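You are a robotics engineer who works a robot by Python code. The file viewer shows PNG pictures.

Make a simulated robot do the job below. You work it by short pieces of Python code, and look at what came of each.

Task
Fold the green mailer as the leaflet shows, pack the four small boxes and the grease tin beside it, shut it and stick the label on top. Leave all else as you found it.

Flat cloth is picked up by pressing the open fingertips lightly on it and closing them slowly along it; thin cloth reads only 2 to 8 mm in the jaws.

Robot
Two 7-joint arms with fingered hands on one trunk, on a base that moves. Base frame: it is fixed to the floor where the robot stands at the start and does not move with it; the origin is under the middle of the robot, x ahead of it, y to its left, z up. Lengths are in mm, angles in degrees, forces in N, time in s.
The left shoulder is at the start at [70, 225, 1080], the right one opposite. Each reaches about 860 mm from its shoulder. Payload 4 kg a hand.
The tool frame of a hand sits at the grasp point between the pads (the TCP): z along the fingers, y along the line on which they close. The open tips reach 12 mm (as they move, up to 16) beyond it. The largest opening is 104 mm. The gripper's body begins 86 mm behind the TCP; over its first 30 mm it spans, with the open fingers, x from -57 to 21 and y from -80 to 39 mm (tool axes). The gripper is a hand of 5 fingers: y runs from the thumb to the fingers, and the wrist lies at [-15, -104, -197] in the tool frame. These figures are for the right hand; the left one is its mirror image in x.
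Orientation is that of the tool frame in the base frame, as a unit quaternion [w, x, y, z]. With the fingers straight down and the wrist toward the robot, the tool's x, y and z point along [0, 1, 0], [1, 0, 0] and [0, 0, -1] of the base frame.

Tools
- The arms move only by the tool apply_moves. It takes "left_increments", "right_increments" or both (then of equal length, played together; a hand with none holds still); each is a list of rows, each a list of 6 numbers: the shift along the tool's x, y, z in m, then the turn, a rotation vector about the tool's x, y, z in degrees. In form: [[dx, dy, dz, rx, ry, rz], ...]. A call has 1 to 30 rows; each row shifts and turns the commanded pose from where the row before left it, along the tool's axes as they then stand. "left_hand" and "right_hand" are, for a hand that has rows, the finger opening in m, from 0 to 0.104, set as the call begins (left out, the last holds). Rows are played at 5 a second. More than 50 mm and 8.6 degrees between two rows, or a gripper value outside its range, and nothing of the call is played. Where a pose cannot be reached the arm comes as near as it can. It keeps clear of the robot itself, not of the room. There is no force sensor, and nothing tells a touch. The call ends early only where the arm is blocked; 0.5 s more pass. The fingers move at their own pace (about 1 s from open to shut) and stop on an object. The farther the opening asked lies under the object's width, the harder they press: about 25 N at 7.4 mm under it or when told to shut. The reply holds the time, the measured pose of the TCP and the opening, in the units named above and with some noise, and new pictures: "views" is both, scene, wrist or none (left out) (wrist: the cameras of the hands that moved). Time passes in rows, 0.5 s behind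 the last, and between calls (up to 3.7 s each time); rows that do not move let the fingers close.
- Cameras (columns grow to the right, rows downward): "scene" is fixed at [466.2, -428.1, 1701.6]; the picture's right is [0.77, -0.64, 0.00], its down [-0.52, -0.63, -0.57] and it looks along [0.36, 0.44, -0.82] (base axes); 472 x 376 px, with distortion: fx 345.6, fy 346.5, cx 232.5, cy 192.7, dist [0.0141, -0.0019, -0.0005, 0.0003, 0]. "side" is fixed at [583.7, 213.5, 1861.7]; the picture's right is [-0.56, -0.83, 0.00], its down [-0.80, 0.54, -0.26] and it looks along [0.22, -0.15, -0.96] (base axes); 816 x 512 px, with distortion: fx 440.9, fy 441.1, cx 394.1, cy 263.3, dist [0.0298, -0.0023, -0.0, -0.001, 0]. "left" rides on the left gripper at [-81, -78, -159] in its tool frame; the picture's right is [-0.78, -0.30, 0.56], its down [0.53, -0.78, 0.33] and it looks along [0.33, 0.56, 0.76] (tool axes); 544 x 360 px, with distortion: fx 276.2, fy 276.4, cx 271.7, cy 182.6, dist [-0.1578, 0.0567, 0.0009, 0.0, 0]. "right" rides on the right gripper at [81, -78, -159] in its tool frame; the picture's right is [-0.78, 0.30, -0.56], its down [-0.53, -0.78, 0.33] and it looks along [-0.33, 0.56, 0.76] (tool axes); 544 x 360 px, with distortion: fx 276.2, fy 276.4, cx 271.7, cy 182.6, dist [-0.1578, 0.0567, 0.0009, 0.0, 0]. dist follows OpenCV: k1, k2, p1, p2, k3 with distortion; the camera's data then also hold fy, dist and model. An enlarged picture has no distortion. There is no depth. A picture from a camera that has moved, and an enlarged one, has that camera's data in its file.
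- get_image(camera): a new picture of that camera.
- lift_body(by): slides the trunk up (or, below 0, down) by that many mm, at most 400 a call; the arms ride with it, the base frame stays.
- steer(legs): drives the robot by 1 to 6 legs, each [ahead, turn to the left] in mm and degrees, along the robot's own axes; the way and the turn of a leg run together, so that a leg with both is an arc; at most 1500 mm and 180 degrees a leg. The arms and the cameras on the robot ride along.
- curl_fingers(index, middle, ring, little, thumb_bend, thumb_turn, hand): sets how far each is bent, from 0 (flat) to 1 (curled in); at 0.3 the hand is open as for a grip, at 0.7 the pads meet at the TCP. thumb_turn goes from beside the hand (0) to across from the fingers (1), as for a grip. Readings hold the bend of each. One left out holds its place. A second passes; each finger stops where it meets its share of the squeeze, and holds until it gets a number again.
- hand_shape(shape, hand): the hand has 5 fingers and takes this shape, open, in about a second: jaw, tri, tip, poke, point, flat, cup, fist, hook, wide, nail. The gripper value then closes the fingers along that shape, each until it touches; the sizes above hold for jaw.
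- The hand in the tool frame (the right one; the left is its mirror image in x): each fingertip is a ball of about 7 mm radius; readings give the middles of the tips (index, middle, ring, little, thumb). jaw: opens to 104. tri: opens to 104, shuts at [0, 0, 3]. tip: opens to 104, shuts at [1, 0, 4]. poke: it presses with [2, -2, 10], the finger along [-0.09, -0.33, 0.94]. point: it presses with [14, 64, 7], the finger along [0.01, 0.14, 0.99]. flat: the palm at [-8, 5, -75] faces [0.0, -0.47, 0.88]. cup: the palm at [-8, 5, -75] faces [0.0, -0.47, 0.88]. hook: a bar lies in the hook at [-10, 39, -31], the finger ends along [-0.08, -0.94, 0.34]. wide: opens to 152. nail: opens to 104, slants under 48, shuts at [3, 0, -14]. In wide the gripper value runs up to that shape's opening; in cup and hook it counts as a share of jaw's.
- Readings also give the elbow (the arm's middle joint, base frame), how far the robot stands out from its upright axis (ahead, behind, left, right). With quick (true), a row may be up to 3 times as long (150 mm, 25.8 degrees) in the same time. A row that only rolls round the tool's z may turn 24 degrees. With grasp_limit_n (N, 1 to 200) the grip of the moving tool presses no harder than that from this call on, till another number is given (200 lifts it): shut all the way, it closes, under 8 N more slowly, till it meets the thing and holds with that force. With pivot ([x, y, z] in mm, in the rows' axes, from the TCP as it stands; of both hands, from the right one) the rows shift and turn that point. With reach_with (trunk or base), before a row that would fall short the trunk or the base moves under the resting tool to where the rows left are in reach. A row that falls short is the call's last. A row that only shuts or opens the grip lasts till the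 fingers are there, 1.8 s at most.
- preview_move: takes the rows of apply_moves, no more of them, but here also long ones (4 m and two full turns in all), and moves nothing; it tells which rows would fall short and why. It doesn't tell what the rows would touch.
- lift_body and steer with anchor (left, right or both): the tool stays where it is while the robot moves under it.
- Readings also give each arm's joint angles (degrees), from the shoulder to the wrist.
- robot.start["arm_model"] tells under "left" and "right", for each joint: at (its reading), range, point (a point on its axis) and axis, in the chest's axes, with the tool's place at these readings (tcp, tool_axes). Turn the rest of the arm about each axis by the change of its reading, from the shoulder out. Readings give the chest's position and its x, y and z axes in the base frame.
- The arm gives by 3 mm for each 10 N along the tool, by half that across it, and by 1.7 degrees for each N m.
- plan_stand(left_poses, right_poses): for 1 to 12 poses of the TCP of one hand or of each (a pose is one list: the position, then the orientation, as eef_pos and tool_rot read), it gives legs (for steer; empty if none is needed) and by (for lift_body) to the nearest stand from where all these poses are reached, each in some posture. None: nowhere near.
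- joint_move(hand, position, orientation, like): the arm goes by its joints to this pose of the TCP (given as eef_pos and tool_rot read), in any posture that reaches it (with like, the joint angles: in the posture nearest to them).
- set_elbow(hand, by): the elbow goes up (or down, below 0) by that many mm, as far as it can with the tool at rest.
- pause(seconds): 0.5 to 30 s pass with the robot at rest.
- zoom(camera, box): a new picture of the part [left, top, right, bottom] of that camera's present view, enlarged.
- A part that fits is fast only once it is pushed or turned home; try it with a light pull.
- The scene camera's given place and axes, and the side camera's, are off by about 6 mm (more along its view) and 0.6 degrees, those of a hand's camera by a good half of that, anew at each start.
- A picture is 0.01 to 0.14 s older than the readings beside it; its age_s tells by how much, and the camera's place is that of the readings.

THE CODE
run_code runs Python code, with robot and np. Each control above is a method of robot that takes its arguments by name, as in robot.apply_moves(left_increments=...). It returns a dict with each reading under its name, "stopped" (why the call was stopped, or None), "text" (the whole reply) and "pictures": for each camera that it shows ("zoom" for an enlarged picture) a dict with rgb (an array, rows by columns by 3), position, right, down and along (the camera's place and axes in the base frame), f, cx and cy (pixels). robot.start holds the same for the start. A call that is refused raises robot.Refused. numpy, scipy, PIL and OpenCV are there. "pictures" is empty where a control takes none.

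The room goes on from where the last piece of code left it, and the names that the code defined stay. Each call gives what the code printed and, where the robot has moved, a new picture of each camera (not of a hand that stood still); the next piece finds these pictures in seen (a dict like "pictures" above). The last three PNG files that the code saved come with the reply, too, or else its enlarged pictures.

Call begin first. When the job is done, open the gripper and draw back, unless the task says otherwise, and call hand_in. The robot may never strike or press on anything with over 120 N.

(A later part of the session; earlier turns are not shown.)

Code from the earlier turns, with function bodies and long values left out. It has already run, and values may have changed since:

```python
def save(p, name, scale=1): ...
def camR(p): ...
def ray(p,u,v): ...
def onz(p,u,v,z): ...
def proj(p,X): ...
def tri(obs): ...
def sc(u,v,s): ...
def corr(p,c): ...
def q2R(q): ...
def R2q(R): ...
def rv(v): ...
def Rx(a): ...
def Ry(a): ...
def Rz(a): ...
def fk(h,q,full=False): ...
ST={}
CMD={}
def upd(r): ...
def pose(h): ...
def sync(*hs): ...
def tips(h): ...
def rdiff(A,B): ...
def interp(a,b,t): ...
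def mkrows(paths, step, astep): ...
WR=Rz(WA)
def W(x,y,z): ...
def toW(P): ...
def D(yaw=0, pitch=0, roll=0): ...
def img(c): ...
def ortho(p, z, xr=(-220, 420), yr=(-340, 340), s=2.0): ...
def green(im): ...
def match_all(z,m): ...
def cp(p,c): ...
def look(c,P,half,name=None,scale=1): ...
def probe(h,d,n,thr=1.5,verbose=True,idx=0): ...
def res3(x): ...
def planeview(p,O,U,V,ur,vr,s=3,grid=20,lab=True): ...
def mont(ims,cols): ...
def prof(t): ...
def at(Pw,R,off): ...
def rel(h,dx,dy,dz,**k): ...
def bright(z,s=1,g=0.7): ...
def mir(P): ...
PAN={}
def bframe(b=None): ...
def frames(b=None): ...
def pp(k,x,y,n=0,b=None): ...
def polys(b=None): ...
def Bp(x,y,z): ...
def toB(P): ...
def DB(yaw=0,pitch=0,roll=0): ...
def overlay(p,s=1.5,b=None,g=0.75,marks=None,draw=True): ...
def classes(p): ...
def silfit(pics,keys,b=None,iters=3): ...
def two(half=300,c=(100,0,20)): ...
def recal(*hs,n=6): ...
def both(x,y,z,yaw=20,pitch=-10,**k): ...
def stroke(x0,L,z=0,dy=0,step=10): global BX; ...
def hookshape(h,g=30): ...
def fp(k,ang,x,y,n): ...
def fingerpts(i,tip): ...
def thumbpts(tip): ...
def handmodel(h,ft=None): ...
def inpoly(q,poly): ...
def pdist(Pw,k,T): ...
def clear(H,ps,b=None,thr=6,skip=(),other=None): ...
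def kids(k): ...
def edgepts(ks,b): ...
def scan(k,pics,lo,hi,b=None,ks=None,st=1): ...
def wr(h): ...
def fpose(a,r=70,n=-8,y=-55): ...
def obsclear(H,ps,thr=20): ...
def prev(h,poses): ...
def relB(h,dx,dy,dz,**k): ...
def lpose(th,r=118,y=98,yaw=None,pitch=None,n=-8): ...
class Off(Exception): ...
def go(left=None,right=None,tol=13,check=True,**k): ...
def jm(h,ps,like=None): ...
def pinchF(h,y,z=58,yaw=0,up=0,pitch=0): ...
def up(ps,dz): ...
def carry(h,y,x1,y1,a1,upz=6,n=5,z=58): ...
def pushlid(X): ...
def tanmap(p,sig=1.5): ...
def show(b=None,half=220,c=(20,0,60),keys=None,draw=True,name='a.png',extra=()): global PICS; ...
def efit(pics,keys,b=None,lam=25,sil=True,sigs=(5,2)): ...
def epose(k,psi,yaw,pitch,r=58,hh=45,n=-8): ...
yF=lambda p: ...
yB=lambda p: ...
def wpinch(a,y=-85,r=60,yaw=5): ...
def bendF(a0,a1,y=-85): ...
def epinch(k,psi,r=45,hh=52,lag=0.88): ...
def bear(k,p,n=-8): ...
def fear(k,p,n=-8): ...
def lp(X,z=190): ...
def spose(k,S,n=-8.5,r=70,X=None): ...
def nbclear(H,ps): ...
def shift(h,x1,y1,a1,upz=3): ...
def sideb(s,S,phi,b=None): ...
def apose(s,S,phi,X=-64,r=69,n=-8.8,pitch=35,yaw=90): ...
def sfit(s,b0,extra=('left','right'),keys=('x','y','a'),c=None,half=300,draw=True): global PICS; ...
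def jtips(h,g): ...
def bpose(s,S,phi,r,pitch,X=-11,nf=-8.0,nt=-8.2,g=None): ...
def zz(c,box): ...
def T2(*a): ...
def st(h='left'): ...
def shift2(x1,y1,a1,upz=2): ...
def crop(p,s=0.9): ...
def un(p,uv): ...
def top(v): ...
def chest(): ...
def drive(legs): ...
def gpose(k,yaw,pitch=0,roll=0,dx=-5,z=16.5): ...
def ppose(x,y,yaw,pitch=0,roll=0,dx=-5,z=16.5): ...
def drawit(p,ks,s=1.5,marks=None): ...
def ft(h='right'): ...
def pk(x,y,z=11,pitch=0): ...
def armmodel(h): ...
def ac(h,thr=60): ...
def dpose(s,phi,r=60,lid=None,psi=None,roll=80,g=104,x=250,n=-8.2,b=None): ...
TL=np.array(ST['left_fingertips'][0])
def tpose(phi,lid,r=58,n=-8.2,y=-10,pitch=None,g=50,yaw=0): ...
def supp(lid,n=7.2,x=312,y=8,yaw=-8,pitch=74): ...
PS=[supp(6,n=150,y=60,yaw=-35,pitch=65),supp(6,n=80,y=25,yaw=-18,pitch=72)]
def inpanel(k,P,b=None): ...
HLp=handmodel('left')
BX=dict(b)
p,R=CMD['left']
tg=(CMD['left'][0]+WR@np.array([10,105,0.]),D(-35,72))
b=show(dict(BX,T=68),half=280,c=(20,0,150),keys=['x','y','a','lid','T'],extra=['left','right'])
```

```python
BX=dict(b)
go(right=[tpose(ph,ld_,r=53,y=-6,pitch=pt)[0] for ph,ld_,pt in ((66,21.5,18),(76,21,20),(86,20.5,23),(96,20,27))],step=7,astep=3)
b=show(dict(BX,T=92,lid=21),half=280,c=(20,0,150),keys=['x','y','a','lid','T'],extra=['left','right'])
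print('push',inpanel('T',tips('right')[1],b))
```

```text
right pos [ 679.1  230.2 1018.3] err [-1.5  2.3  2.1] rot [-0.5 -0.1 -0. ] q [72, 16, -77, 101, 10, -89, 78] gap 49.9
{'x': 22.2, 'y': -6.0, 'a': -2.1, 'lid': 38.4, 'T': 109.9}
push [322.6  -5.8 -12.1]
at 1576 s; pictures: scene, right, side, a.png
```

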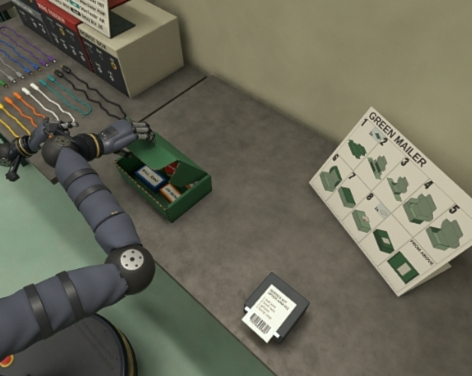

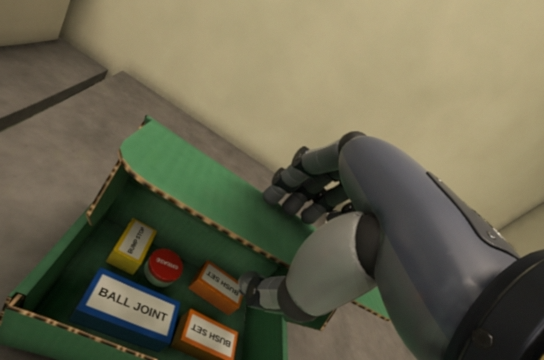

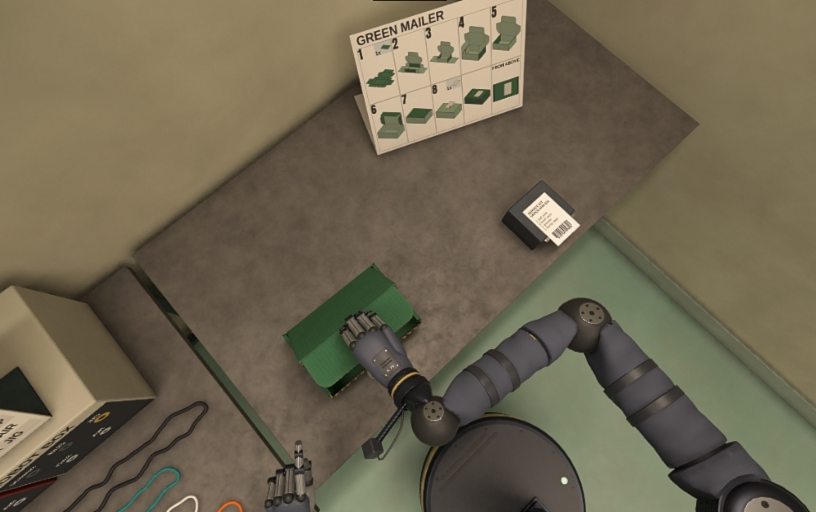

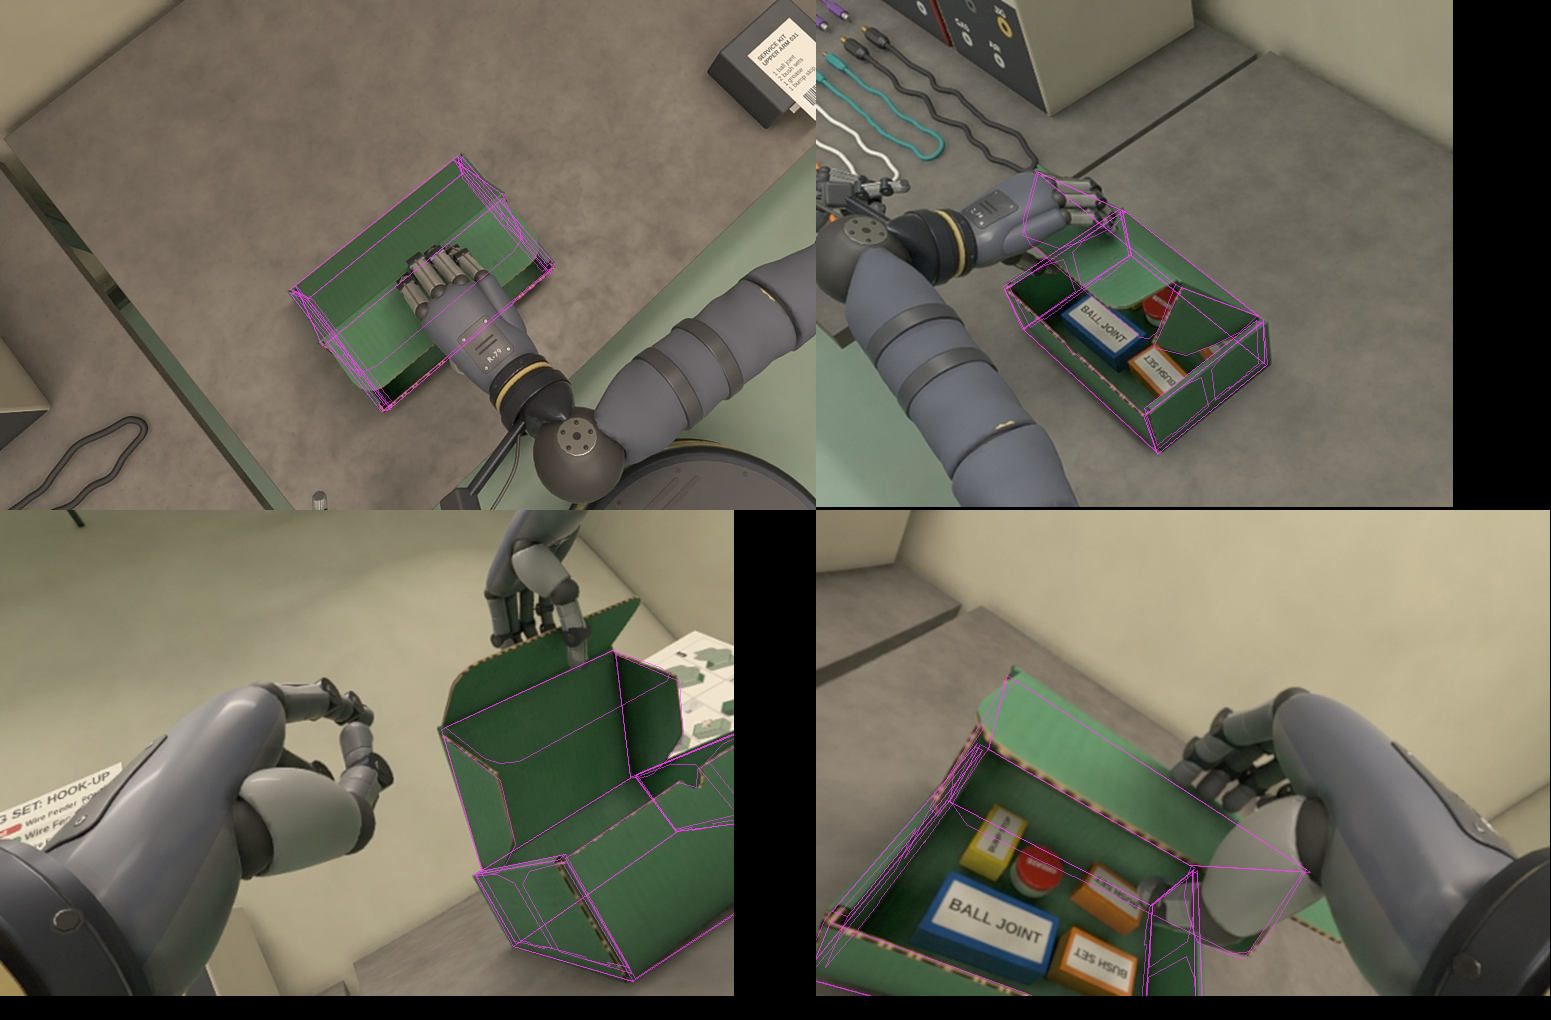

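```python
p,R=CMD['right']
go(right=[(p+WR@np.array([15,0,25.]),D(-2,22)),(p+WR@np.array([25,0,70.]),D(-2,15)),(p+WR@np.array([20,0,130.]),D(-2,10))],step=8,quiet=True)
upd(robot.pause(seconds=1))
b=show(dict(BX,T=35,lid=10),half=280,c=(20,0,150),keys=['x','y','a','lid','T','dL','dR'],extra=['left','right'])
```

```text
{'x': 22.9, 'y': -5.3, 'a': -2.4, 'lid': 17.5, 'T': 42.5, 'dL': 93.0, 'dR': 94.0}
at 1581 s; pictures: scene, right, side, a.png
```

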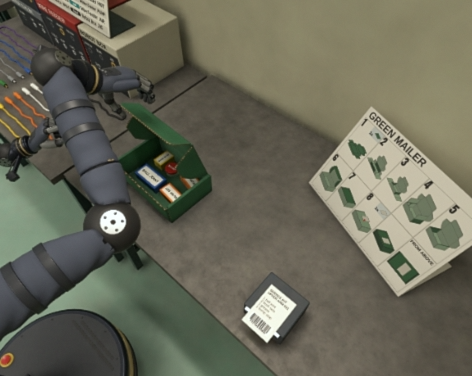

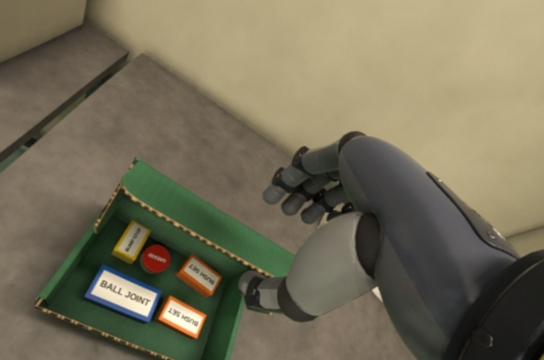

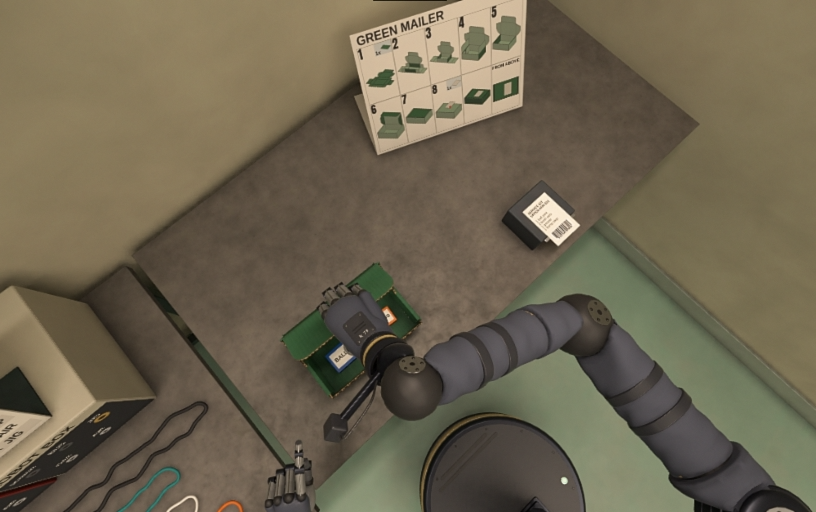

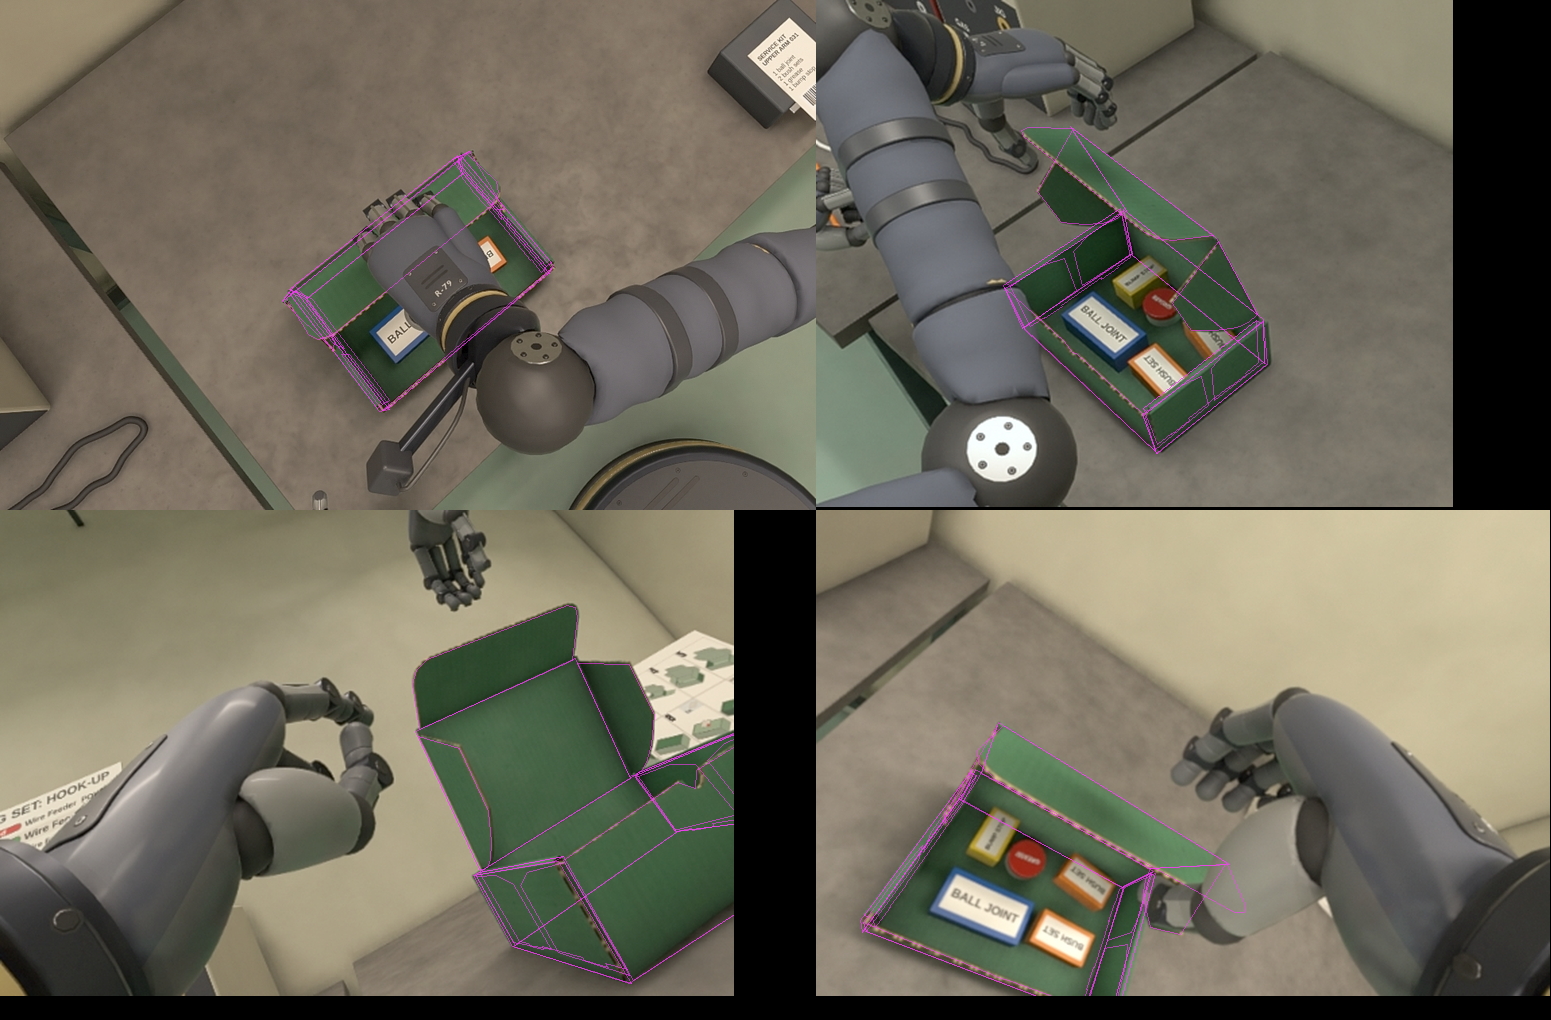

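```python
import inspect
BX=dict(b)
b=show(BX,half=260,c=(60,0,100),extra=('left','right'))
ac('left');ac('right'); st('left'); st('right')
print(PS)
print(PAN.keys()); print({k:(v[0],v[1],v[2]) for k,v in PAN.items()})
```

```text
left tcp [-95. 224. 951.] elb [-456.  509. 1108.] |  |  |  
right tcp [  -4.    1. 1145.] elb [-252. -264. 1185.] |  |  |  
[-0.   1.8 -2.2] 96.2 [[202.3, 208.1], [262.5, 159.2], [278.3, 159.3], [218.3, 185.5]]
[-2.   0.7 -1.1] 49.9 [[11.0, 343.6], [-5.1, 343.6], [-23.1, 348.0], [5.4, 333.2]]
[(array([596.3, 293.6, 963. ]), array([[ 0.4,  0.4,  0.8],
       [ 0.9, -0.2, -0.4],
       [ 0. ,  0.9, -0.4]])), (array([672.5, 263. , 963. ]), array([[ 0.2,  0.3,  0.9],
       [ 1. , -0. , -0.1],
       [ 0. ,  1. , -0.3]]))]
dict_keys(['base', 'F', 'B', 'lid', 'T', 'eFL', 'eBL', 'dL', 'SL', 'PL', 'IL', 'eFR', 'eBR', 'dR', 'SR', 'PR', 'IR'])
{'base': (None, None, None), 'F': ('base', (-84, 0), (0, 1)), 'B': ('base', (84, 0), (0, -1)), 'lid': ('B', (165.3, 0), (0, -1)), 'T': ('lid', (329.5, 0), (0, -1)), 'eFL': ('F', (0, 124), (1, 0)), 'eBL': ('B', (0, 124), (1, 0)), 'dL': ('lid', (0, 116.5), (1, 0)), 'SL': ('base', (0, 126.8), (1, 0)), 'PL': ('SL', (0, 208.5), (1, 0)), 'IL': ('PL', (0, 215.5), (1, 0)), 'eFR': ('F', (0, -124), (-1, 0)), 'eBR': ('B', (0, -124), (-1, 0)), 'dR': ('lid', (0, -116.5), (-1, 0)), 'SR': ('base', (0, -126.8), (-1, 0)), 'PR': ('SR', (0, -208.5), (-1, 0)), 'IR': ('PR', (0, -215.5), (-1, 0))}
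at 1581 s; pictures: a.png
```

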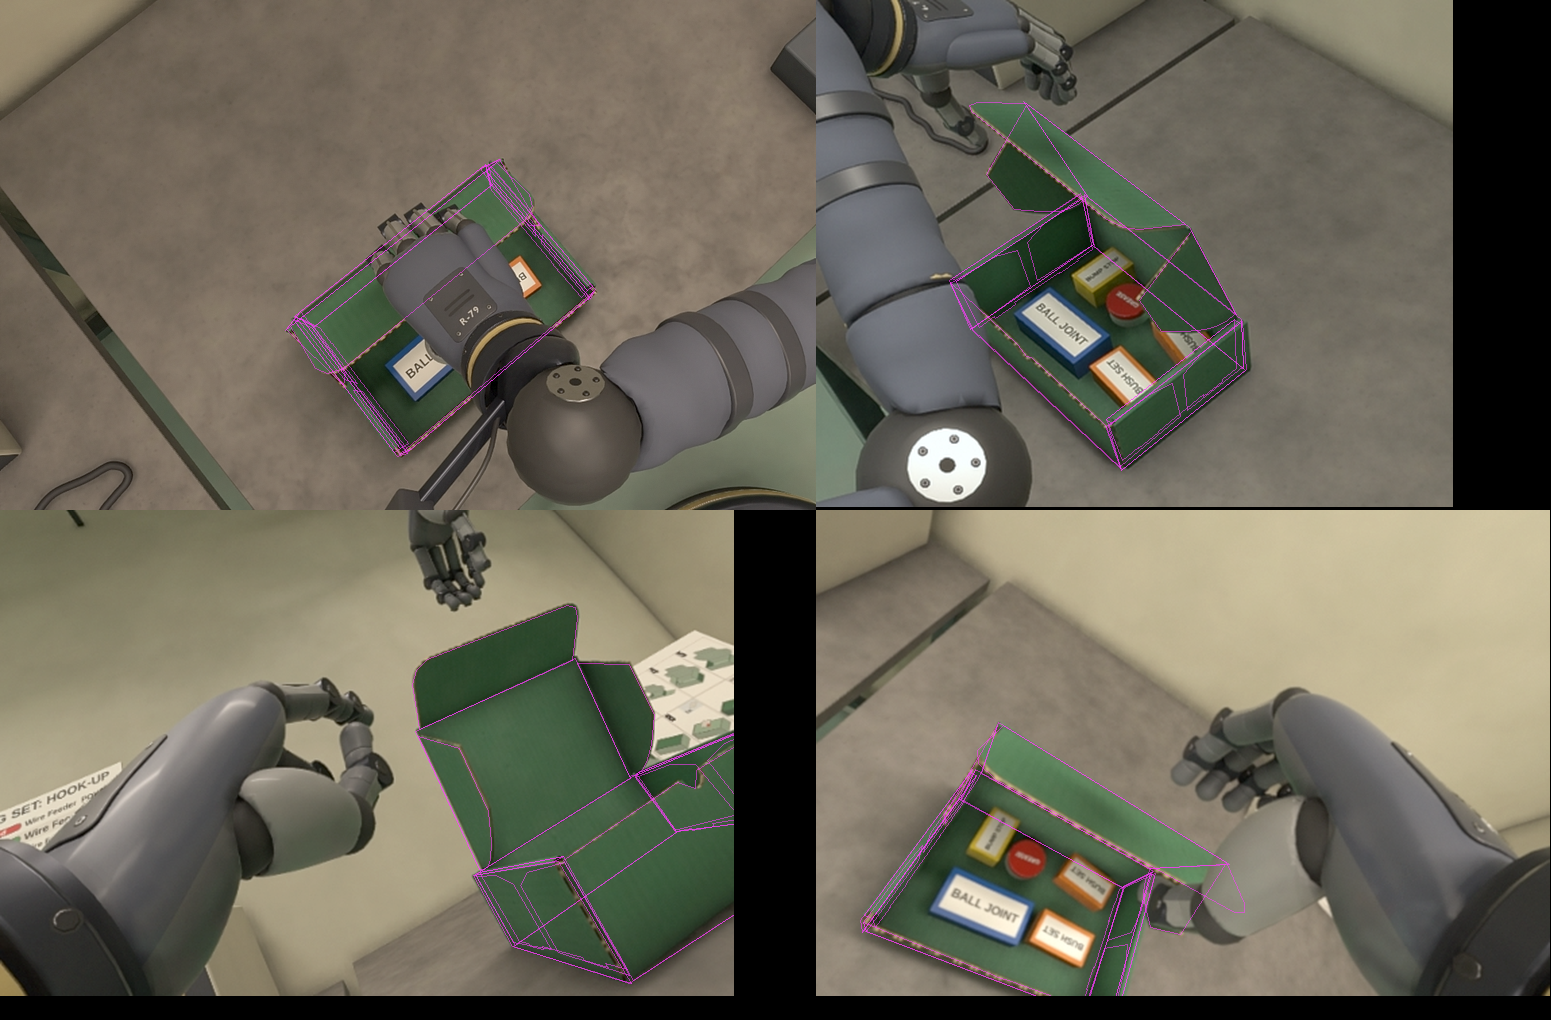

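```python
print(TL, ST['left_fingertips'], ST['left_joint angles'], ST['right_joint angles'])
for x in (290,275,260):
  for pit in (74,82,90):
    for y in (6,-15):
        ps=supp(8,x=x,y=y,yaw=-10,pitch=pit)
        print(x,pit,y,'|',' || '.join(clear(HLp,ps,dict(BX,lid=8,T=T),thr=12,skip=('lid',)) for T in (90,105,115)))
```

```text
[-13.7  67.   -2.4] [[-13.9, 63.3, -0.3], [8.6, -7.0, -58.1], [25.0, -8.0, -61.7], [37.4, -9.5, -66.7], [-17.9, 30.6, -27.5]] [55.8, 67.1, -100.1, 100.0, -105.4, -56.8, 172.6] [86.8, 8.3, -61.9, 82.2, 37.5, -96.7, 59.2]
290 74 6 | wrist/F:1 || wrist/F:1 idx1/T:11 idx2/T:12 || idx1/T:-2 wrist/F:1 idx2/T:2 mid1/T:8 ring1/T:11
290 74 -15 | wrist/F:1 || wrist/F:1 idx1/T:11 idx2/T:12 || idx1/T:-2 wrist/F:1 idx2/T:2 mid1/T:8 ring1/T:11
290 82 6 | wrist/F:-26 || wrist/F:-26 || wrist/F:-26 idx1/T:6 idx2/T:7
290 82 -15 | wrist/F:-26 || wrist/F:-26 || wrist/F:-26 idx1/T:6 idx2/T:7
290 90 6 | wrist/F:-32 wrist/table:-8 cam/F:-2 rod/F:-2 wrist/base:5 || wrist/F:-32 wrist/table:-8 cam/F:-2 rod/F:-2 wrist/base:5 || wrist/F:-32 wrist/table:-8 cam/F:-2 rod/F:-2 wrist/base:5
290 90 -15 | wrist/F:-32 wrist/table:-8 cam/F:-2 rod/F:-2 wrist/base:5 || wrist/F:-32 wrist/table:-8 cam/F:-2 rod/F:-2 wrist/base:5 || wrist/F:-32 wrist/table:-8 cam/F:-2 rod/F:-2 wrist/base:5
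275 74 6 | wrist/F:-13 || wrist/F:-13 || wrist/F:-13
275 74 -15 | wrist/F:-13 || wrist/F:-13 || wrist/F:-13
275 82 6 | wrist/F:-37 wrist/table:6 || wrist/F:-37 wrist/table:6 || wrist/F:-37 wrist/table:6
275 82 -15 | wrist/F:-37 wrist/table:6 || wrist/F:-37 wrist/table:6 || wrist/F:-37 wrist/table:6
275 90 6 | wrist/F:-33 wrist/table:-23 wrist/base:-6 cam/F:-3 rod/F:-3 || wrist/F:-33 wrist/table:-23 wrist/base:-6 cam/F:-3 rod/F:-3 || wrist/F:-33 wrist/table:-23 wrist/base:-6 cam/F:-3 rod/F:-3
275 90 -15 | wrist/F:-33 wrist/table:-23 wrist/base:-6 cam/F:-3 rod/F:-3 || wrist/F:-33 wrist/table:-23 wrist/base:-6 cam/F:-3 rod/F:-3 || wrist/F:-33 wrist/table:-23 wrist/base:-6 cam/F:-3 rod/F:-3
260 74 6 | wrist/F:-24 palm/F:10 || wrist/F:-24 palm/F:10 || wrist/F:-24 palm/F:10
260 74 -15 | wrist/F:-24 palm/F:10 || wrist/F:-24 palm/F:10 || wrist/F:-24 palm/F:10
260 82 6 | wrist/F:-36 wrist/table:-9 || wrist/F:-36 wrist/table:-9 || wrist/F:-36 wrist/table:-9
260 82 -15 | wrist/F:-36 wrist/table:-9 || wrist/F:-36 wrist/table:-9 || wrist/F:-36 wrist/table:-9
260 90 6 | wrist/table:-38 wrist/F:-34 wrist/base:-17 cam/F:-4 rod/F:-4 cam/table:-2 || wrist/table:-38 wrist/F:-34 wrist/base:-17 cam/F:-4 rod/F:-4 cam/table:-2 || wrist/table:-38 wrist/F:-34 wrist/base:-17 cam/F:-4 rod/F:-4 cam/table:-2
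260 90 -15 | wrist/table:-38 wrist/F:-34 wrist/base:-17 cam/F:-4 rod/F:-4 cam/table:-2 || wrist/table:-38 wrist/F:-34 wrist/base:-17 cam/F:-4 rod/F:-4 cam/table:-2 || wrist/table:-38 wrist/F:-34 wrist/base:-17 cam/F:-4 rod/F:-4 cam/table:-2
at 1581 s; pictures: none, as the robot has not moved
```

```python
HRj=handmodel('right',jtips('right',50))
L0=10
seq=[]
for phi,x,pit in ((45,308,74),(60,308,74),(75,305,74),(85,298,73),(95,291,72),(103,288,71)):
    pl=supp(L0,x=x,y=6,yaw=-10,pitch=pit); pr,bb=tpose(phi,L0,y=-5)
    seq.append((pl,pr,bb))
    print(phi,'L',clear(HLp,pl,bb,thr=12,skip=('lid',)),'| R',clear(HRj,pr,bb,thr=12,other=(HLp,pl)))
PS=[supp(12,n=150,x=305,y=60,yaw=-35,pitch=65),supp(12,n=80,x=305,y=25,yaw=-18,pitch=72),supp(17.5,n=22,x=308,y=6,yaw=-10,pitch=74)]
path=[CMD['left']]+PS
for a_,b_ in zip(path[:-1],path[1:]):
    for t in (.33,.66,1): print(clear(HLp,interp(a_,b_,t),BX,thr=15,other=(HRj,CMD['right'])),end=' ; ')
print(prev('left',PS+[s[0] for s in seq])[:600])
print(prev('right',[s[1] for s in seq]+[tpose(135,L0,y=-5)[0]])[:600])
```

```text
45 L  | R idx3/T:-0 mid3/T:-0 ring3/T:3 lit3/T:12
60 L  | R idx3/T:-0 mid3/T:-0 ring3/T:4
75 L  | R idx3/T:-0 mid3/T:-0 ring3/T:4
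85 L  | R idx3/T:-0 mid3/T:-0 ring3/T:4 idx3/other:idx1:23
95 L wrist/F:10 | R idx3/T:-0 mid3/T:-0 ring3/T:4 idx3/other:idx1:20
103 L idx1/T:10 wrist/F:11 | R idx3/T:-0 mid3/T:-0 ring3/T:4 mid2/T:12 idx3/other:idx1:14
 ;  ;  ;  ;  ;  ;  ;  ; idx3/lid:15 ; every row is in reach
left fingertips at the last pose, as now bent (base frame): [[790.0, 242.0, 1000.0], [714.0, 270.0, 952.0], [711.0, 286.0, 952.0], [707.0, 299.0, 954.0], [754.0, 240.0, 978.0]]
every row is in reach
right fingertips at the last pose, as now bent (base frame): [[747.0, 244.0, 1005.0], [749.0, 227.0, 1005.0], [749.0, 210.0, 1009.0], [744.0, 195.0, 1019.0], [700.0, 232.0, 962.0]]
at 1581 s; pictures: scene, side
```

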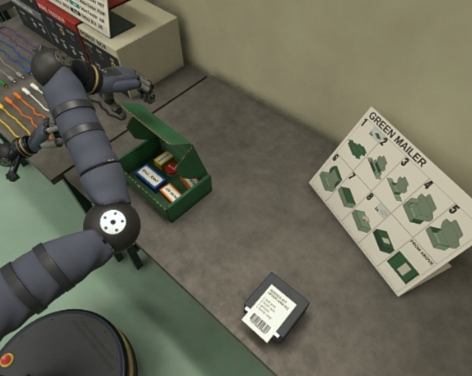

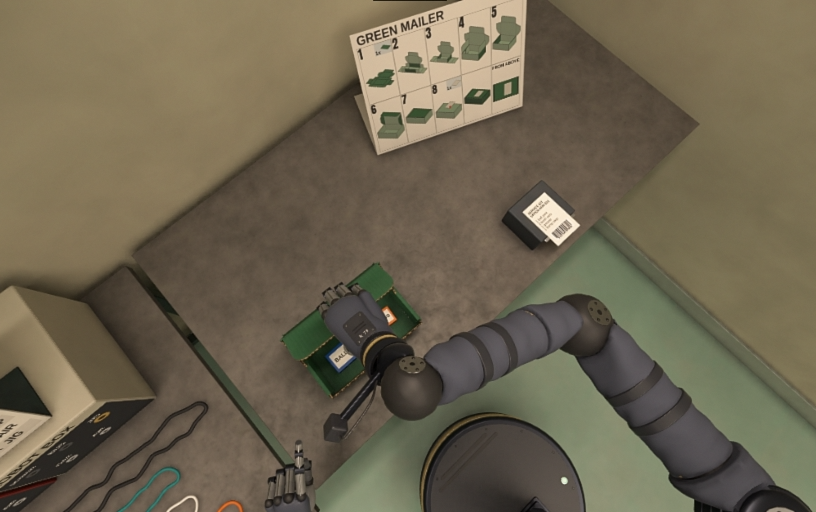

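```python
go(left=PS[:2],step=20,astep=5)
go(left=PS[2],step=12)
ac('left'); ac('right')
b=show(BX,half=260,c=(60,0,100),extra=('left','right'))
```

```text
left pos [693.7 270.6 945.5] err [0.4 0.9 1.2] rot [ 0.   0.1 -0.2] q [53, 34, -90, 91, -72, -57, 129] gap 96.2
left pos [739.8 252.1 951.1] err [ 1.  -0.8 -0.2] rot [-0.1 -0.  -0.4] q [53, 23, -87, 80, -69, -61, 125] gap 96.2
left tcp [ 40.  15. 951.] elb [-326.  323. 1004.] |  |  | idx3/lid:14 idx3/T:26 idx2/lid:27 idx2/T:29 
right tcp [  -4.    1. 1145.] elb [-251. -264. 1179.] |  |  |
at 1585 s; pictures: scene, left, side, a.png
```

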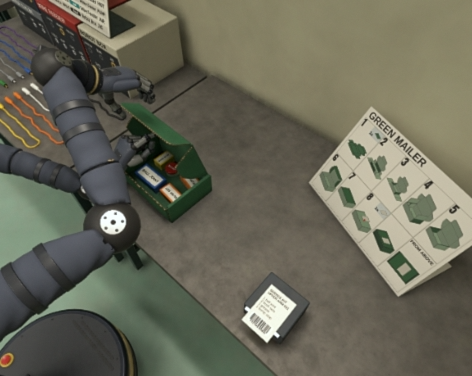

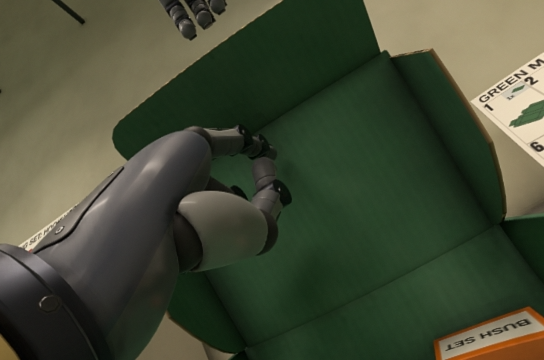

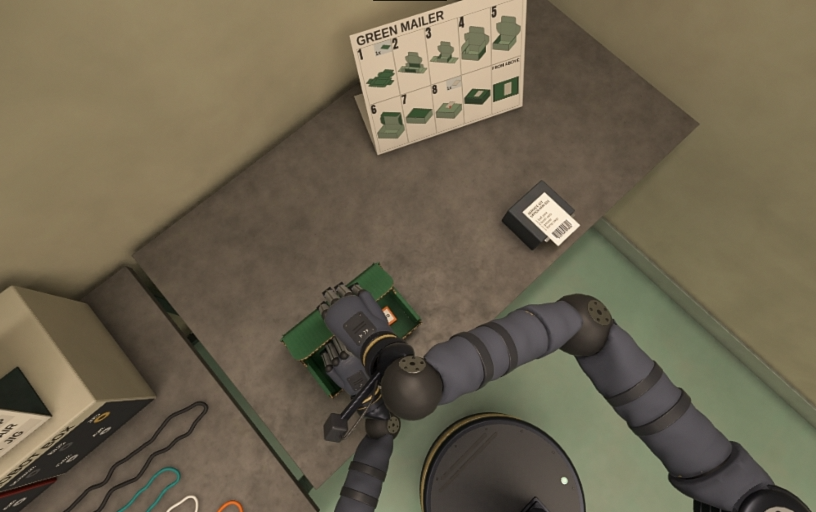

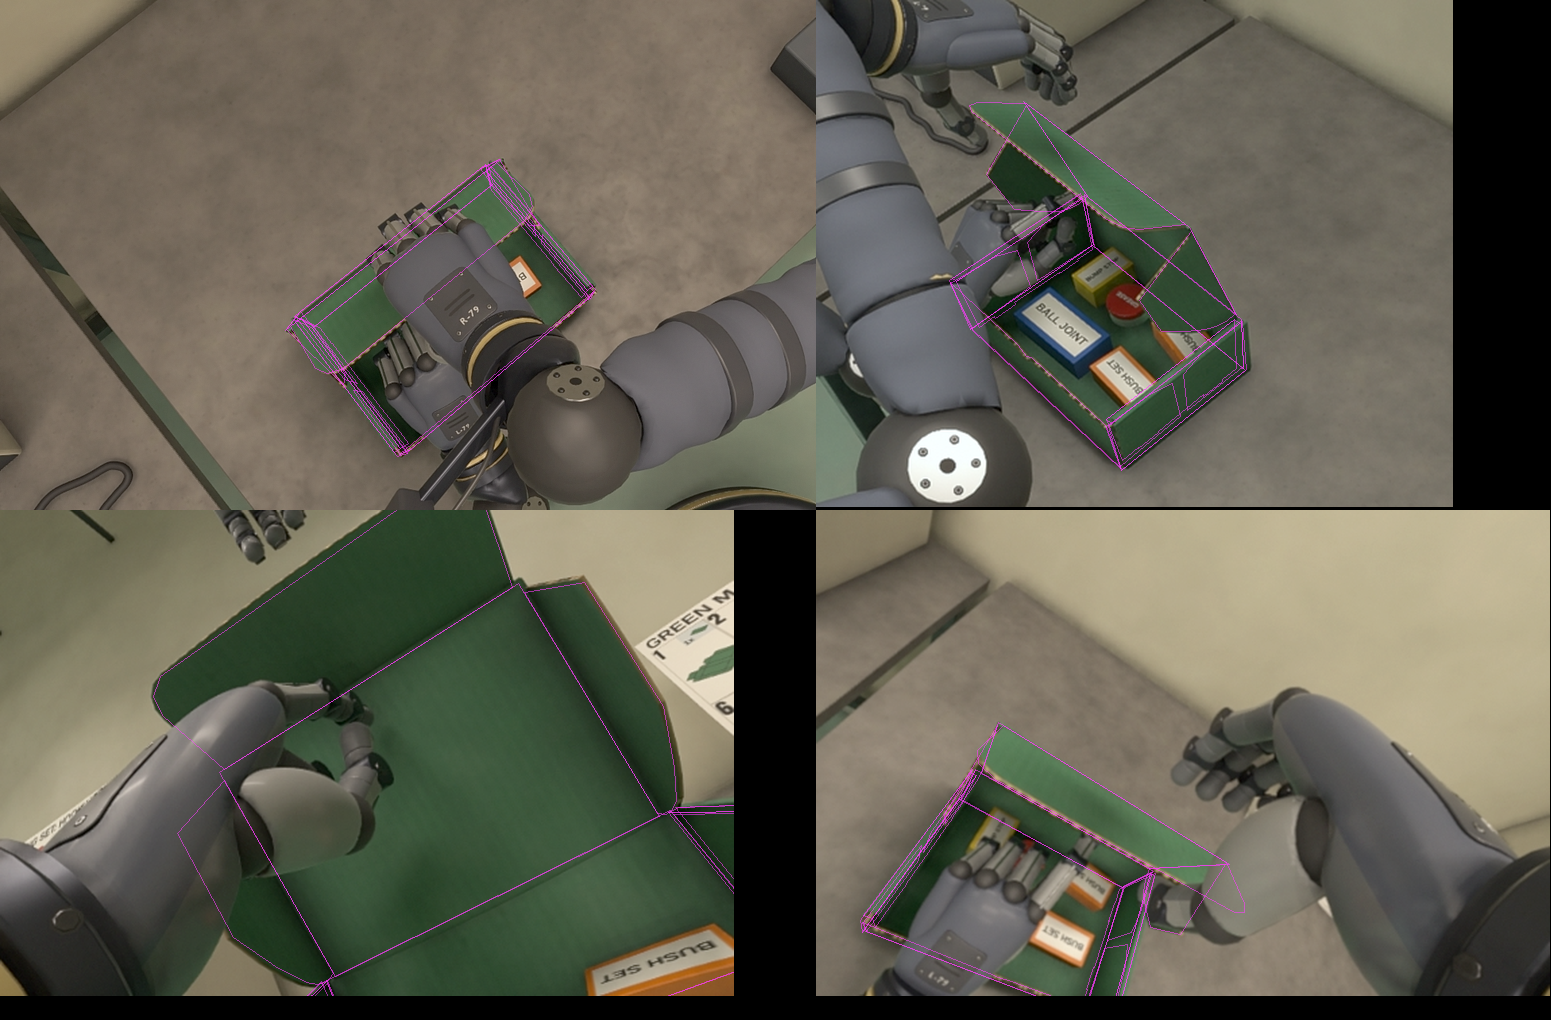

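```python
pa,bb=tpose(42,L0,y=-5,n=-24)
for t in (.25,.5,.75,1): print(clear(HRj,interp(CMD['right'],pa,t),dict(BX,lid=L0),thr=20))
go(left=seq[0][0],step=6)
go(right=pa,step=12)
go(left=[s[0] for s in seq[:3]],right=[s[1] for s in seq[:3]],step=5,astep=3)
b=show(dict(BX,lid=L0,T=75),half=260,c=(60,0,100),keys=['x','y','a','lid','T'],extra=('left','right'))
```

```text
idx3/T:16 mid3/T:16 ring3/T:19
left pos [770.2 255.6 958.6] err [-0.9 -0.7 -1.1] rot [ 0.  -0.  -0.3] q [55, 20, -86, 73, -69, -57, 128] gap 0.0
right pos [ 730.6  235.4 1098. ] err [ 0.3 -0.2 -1.4] rot [ 0.3 -0.2  0.3] q [84, 9, -66, 79, 33, -88, 61] gap 49.9
left pos [769.5 255.9 958. ] err [-2.  -0.5  1.3] rot [-0.5 -0.2 -0.2] q [56, 20, -87, 73, -69, -58, 129] gap 0.0
right pos [ 701.8  233.5 1057. ] err [-1.2  0.7  0.8] rot [-0.4 -0.1 -0.1] q [77, 13, -70, 91, 23, -89, 69] gap 50.3
{'x': 23.5, 'y': -5.6, 'a': -2.3, 'lid': 10.0, 'T': 74.4}
at 1592 s; pictures: scene, right, left, side, a.png
```

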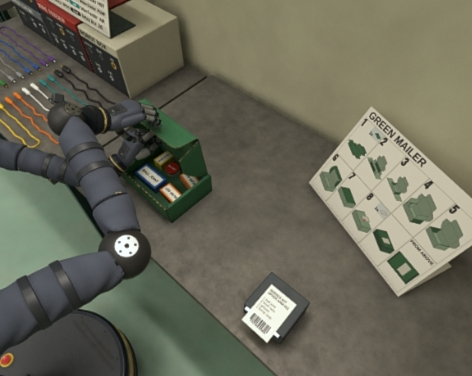

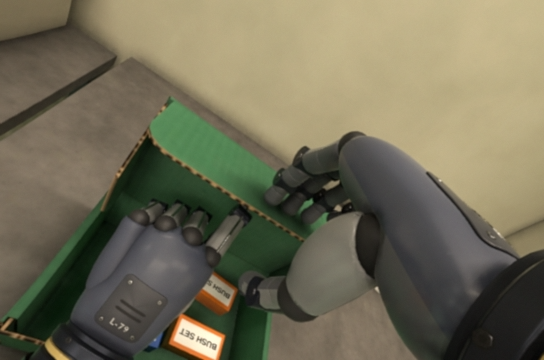

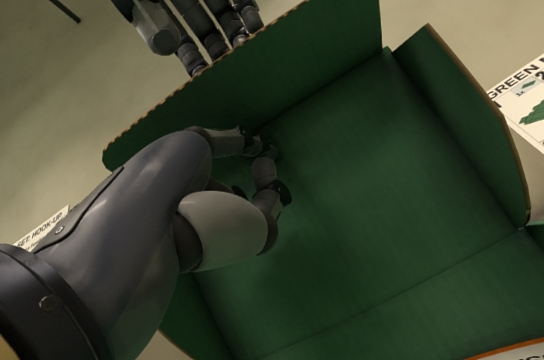

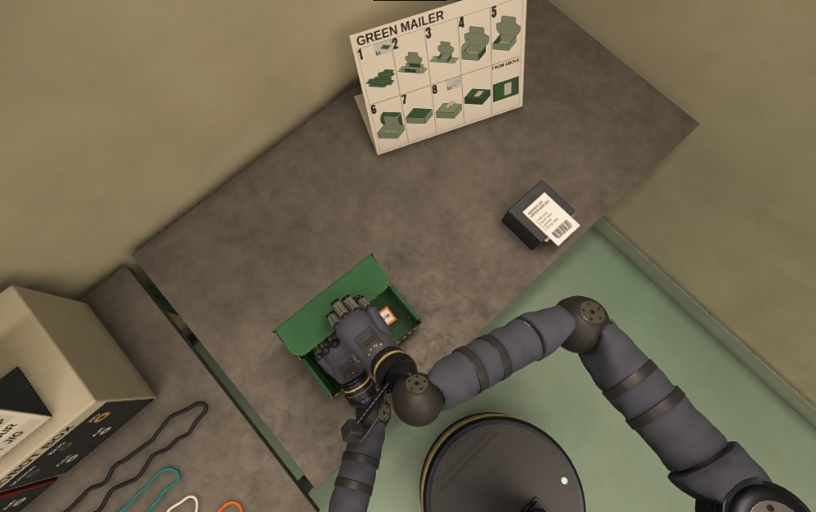

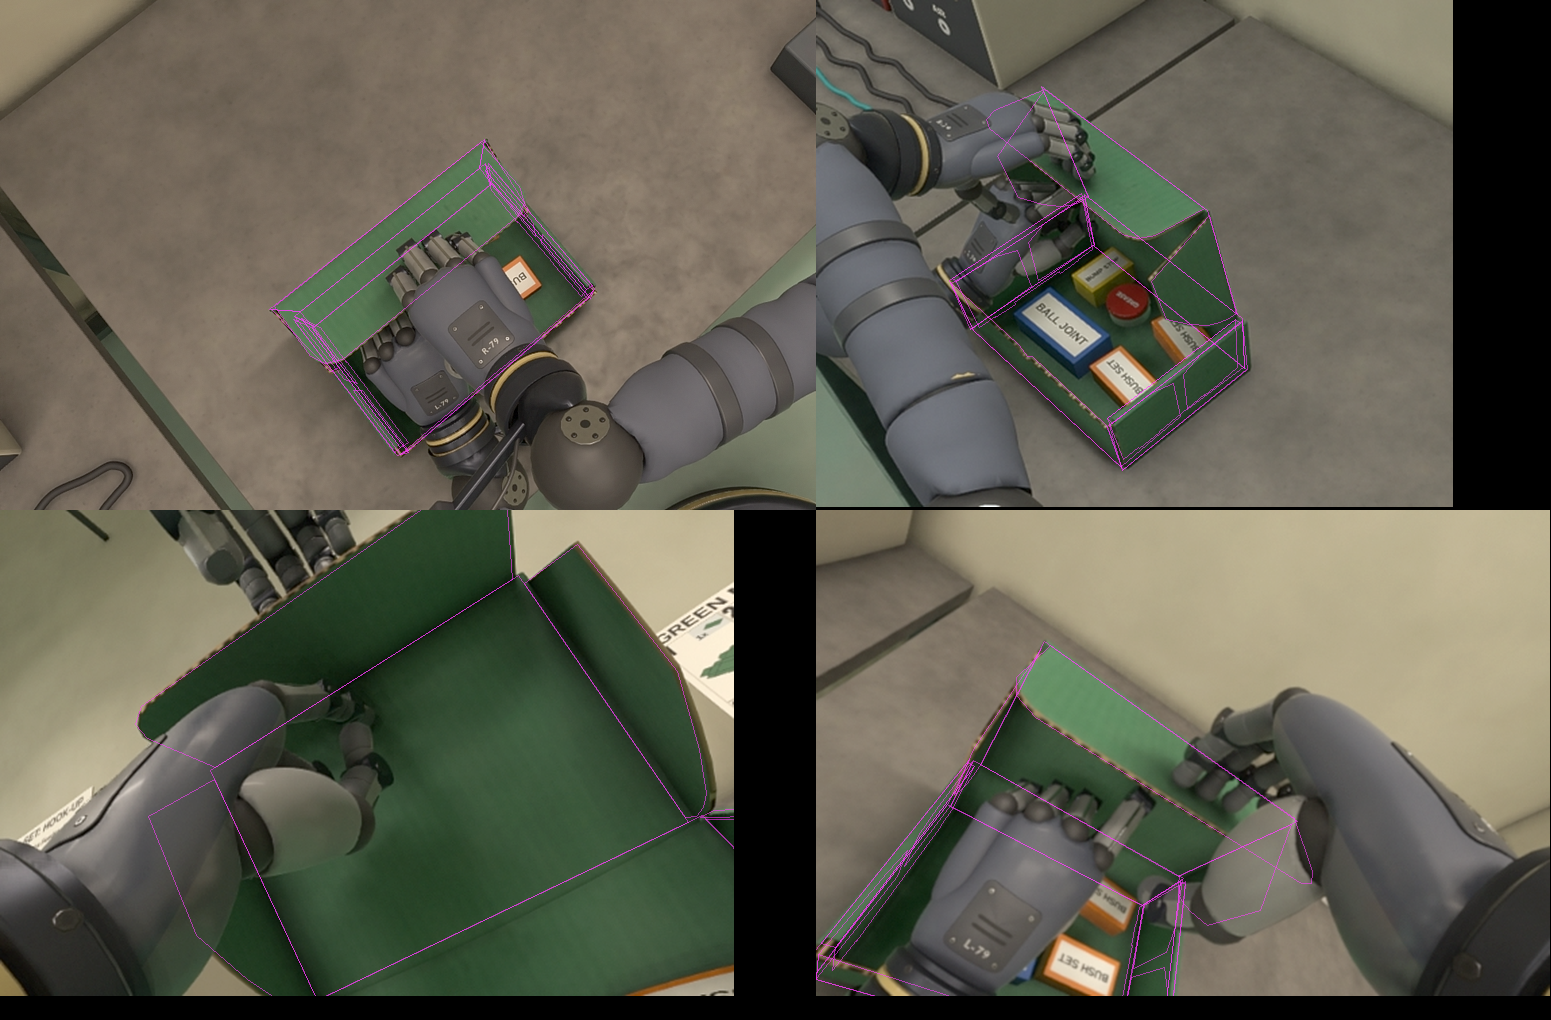

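```python
go(left=[s[0] for s in seq[3:]],right=[s[1] for s in seq[3:]],step=4,astep=3)
print(ST['left_fingertips'][0])
b=show(dict(BX,lid=L0,T=103),half=260,c=(60,0,100),keys=['x','y','a','lid','T'],extra=('left','right'))
```

```text
left pos [768.8 256.4 940.6] err [-1.5 -0.4 -0.2] rot [-0.5 -0.1  0.1] q [55, 20, -87, 73, -67, -56, 127] gap 96.1
right pos [ 702.1  233.  1025.5] err [-1.3  0.2  1.8] rot [-0.2 -0.2 -0.2] q [74, 14, -76, 96, 13, -86, 75] gap 49.4
[-14.0, 60.5, 1.4]
{'x': 24.2, 'y': -5.9, 'a': -2.3, 'lid': 10.0, 'T': 99.2}
at 1595 s; pictures: scene, right, left, side, a.png
```

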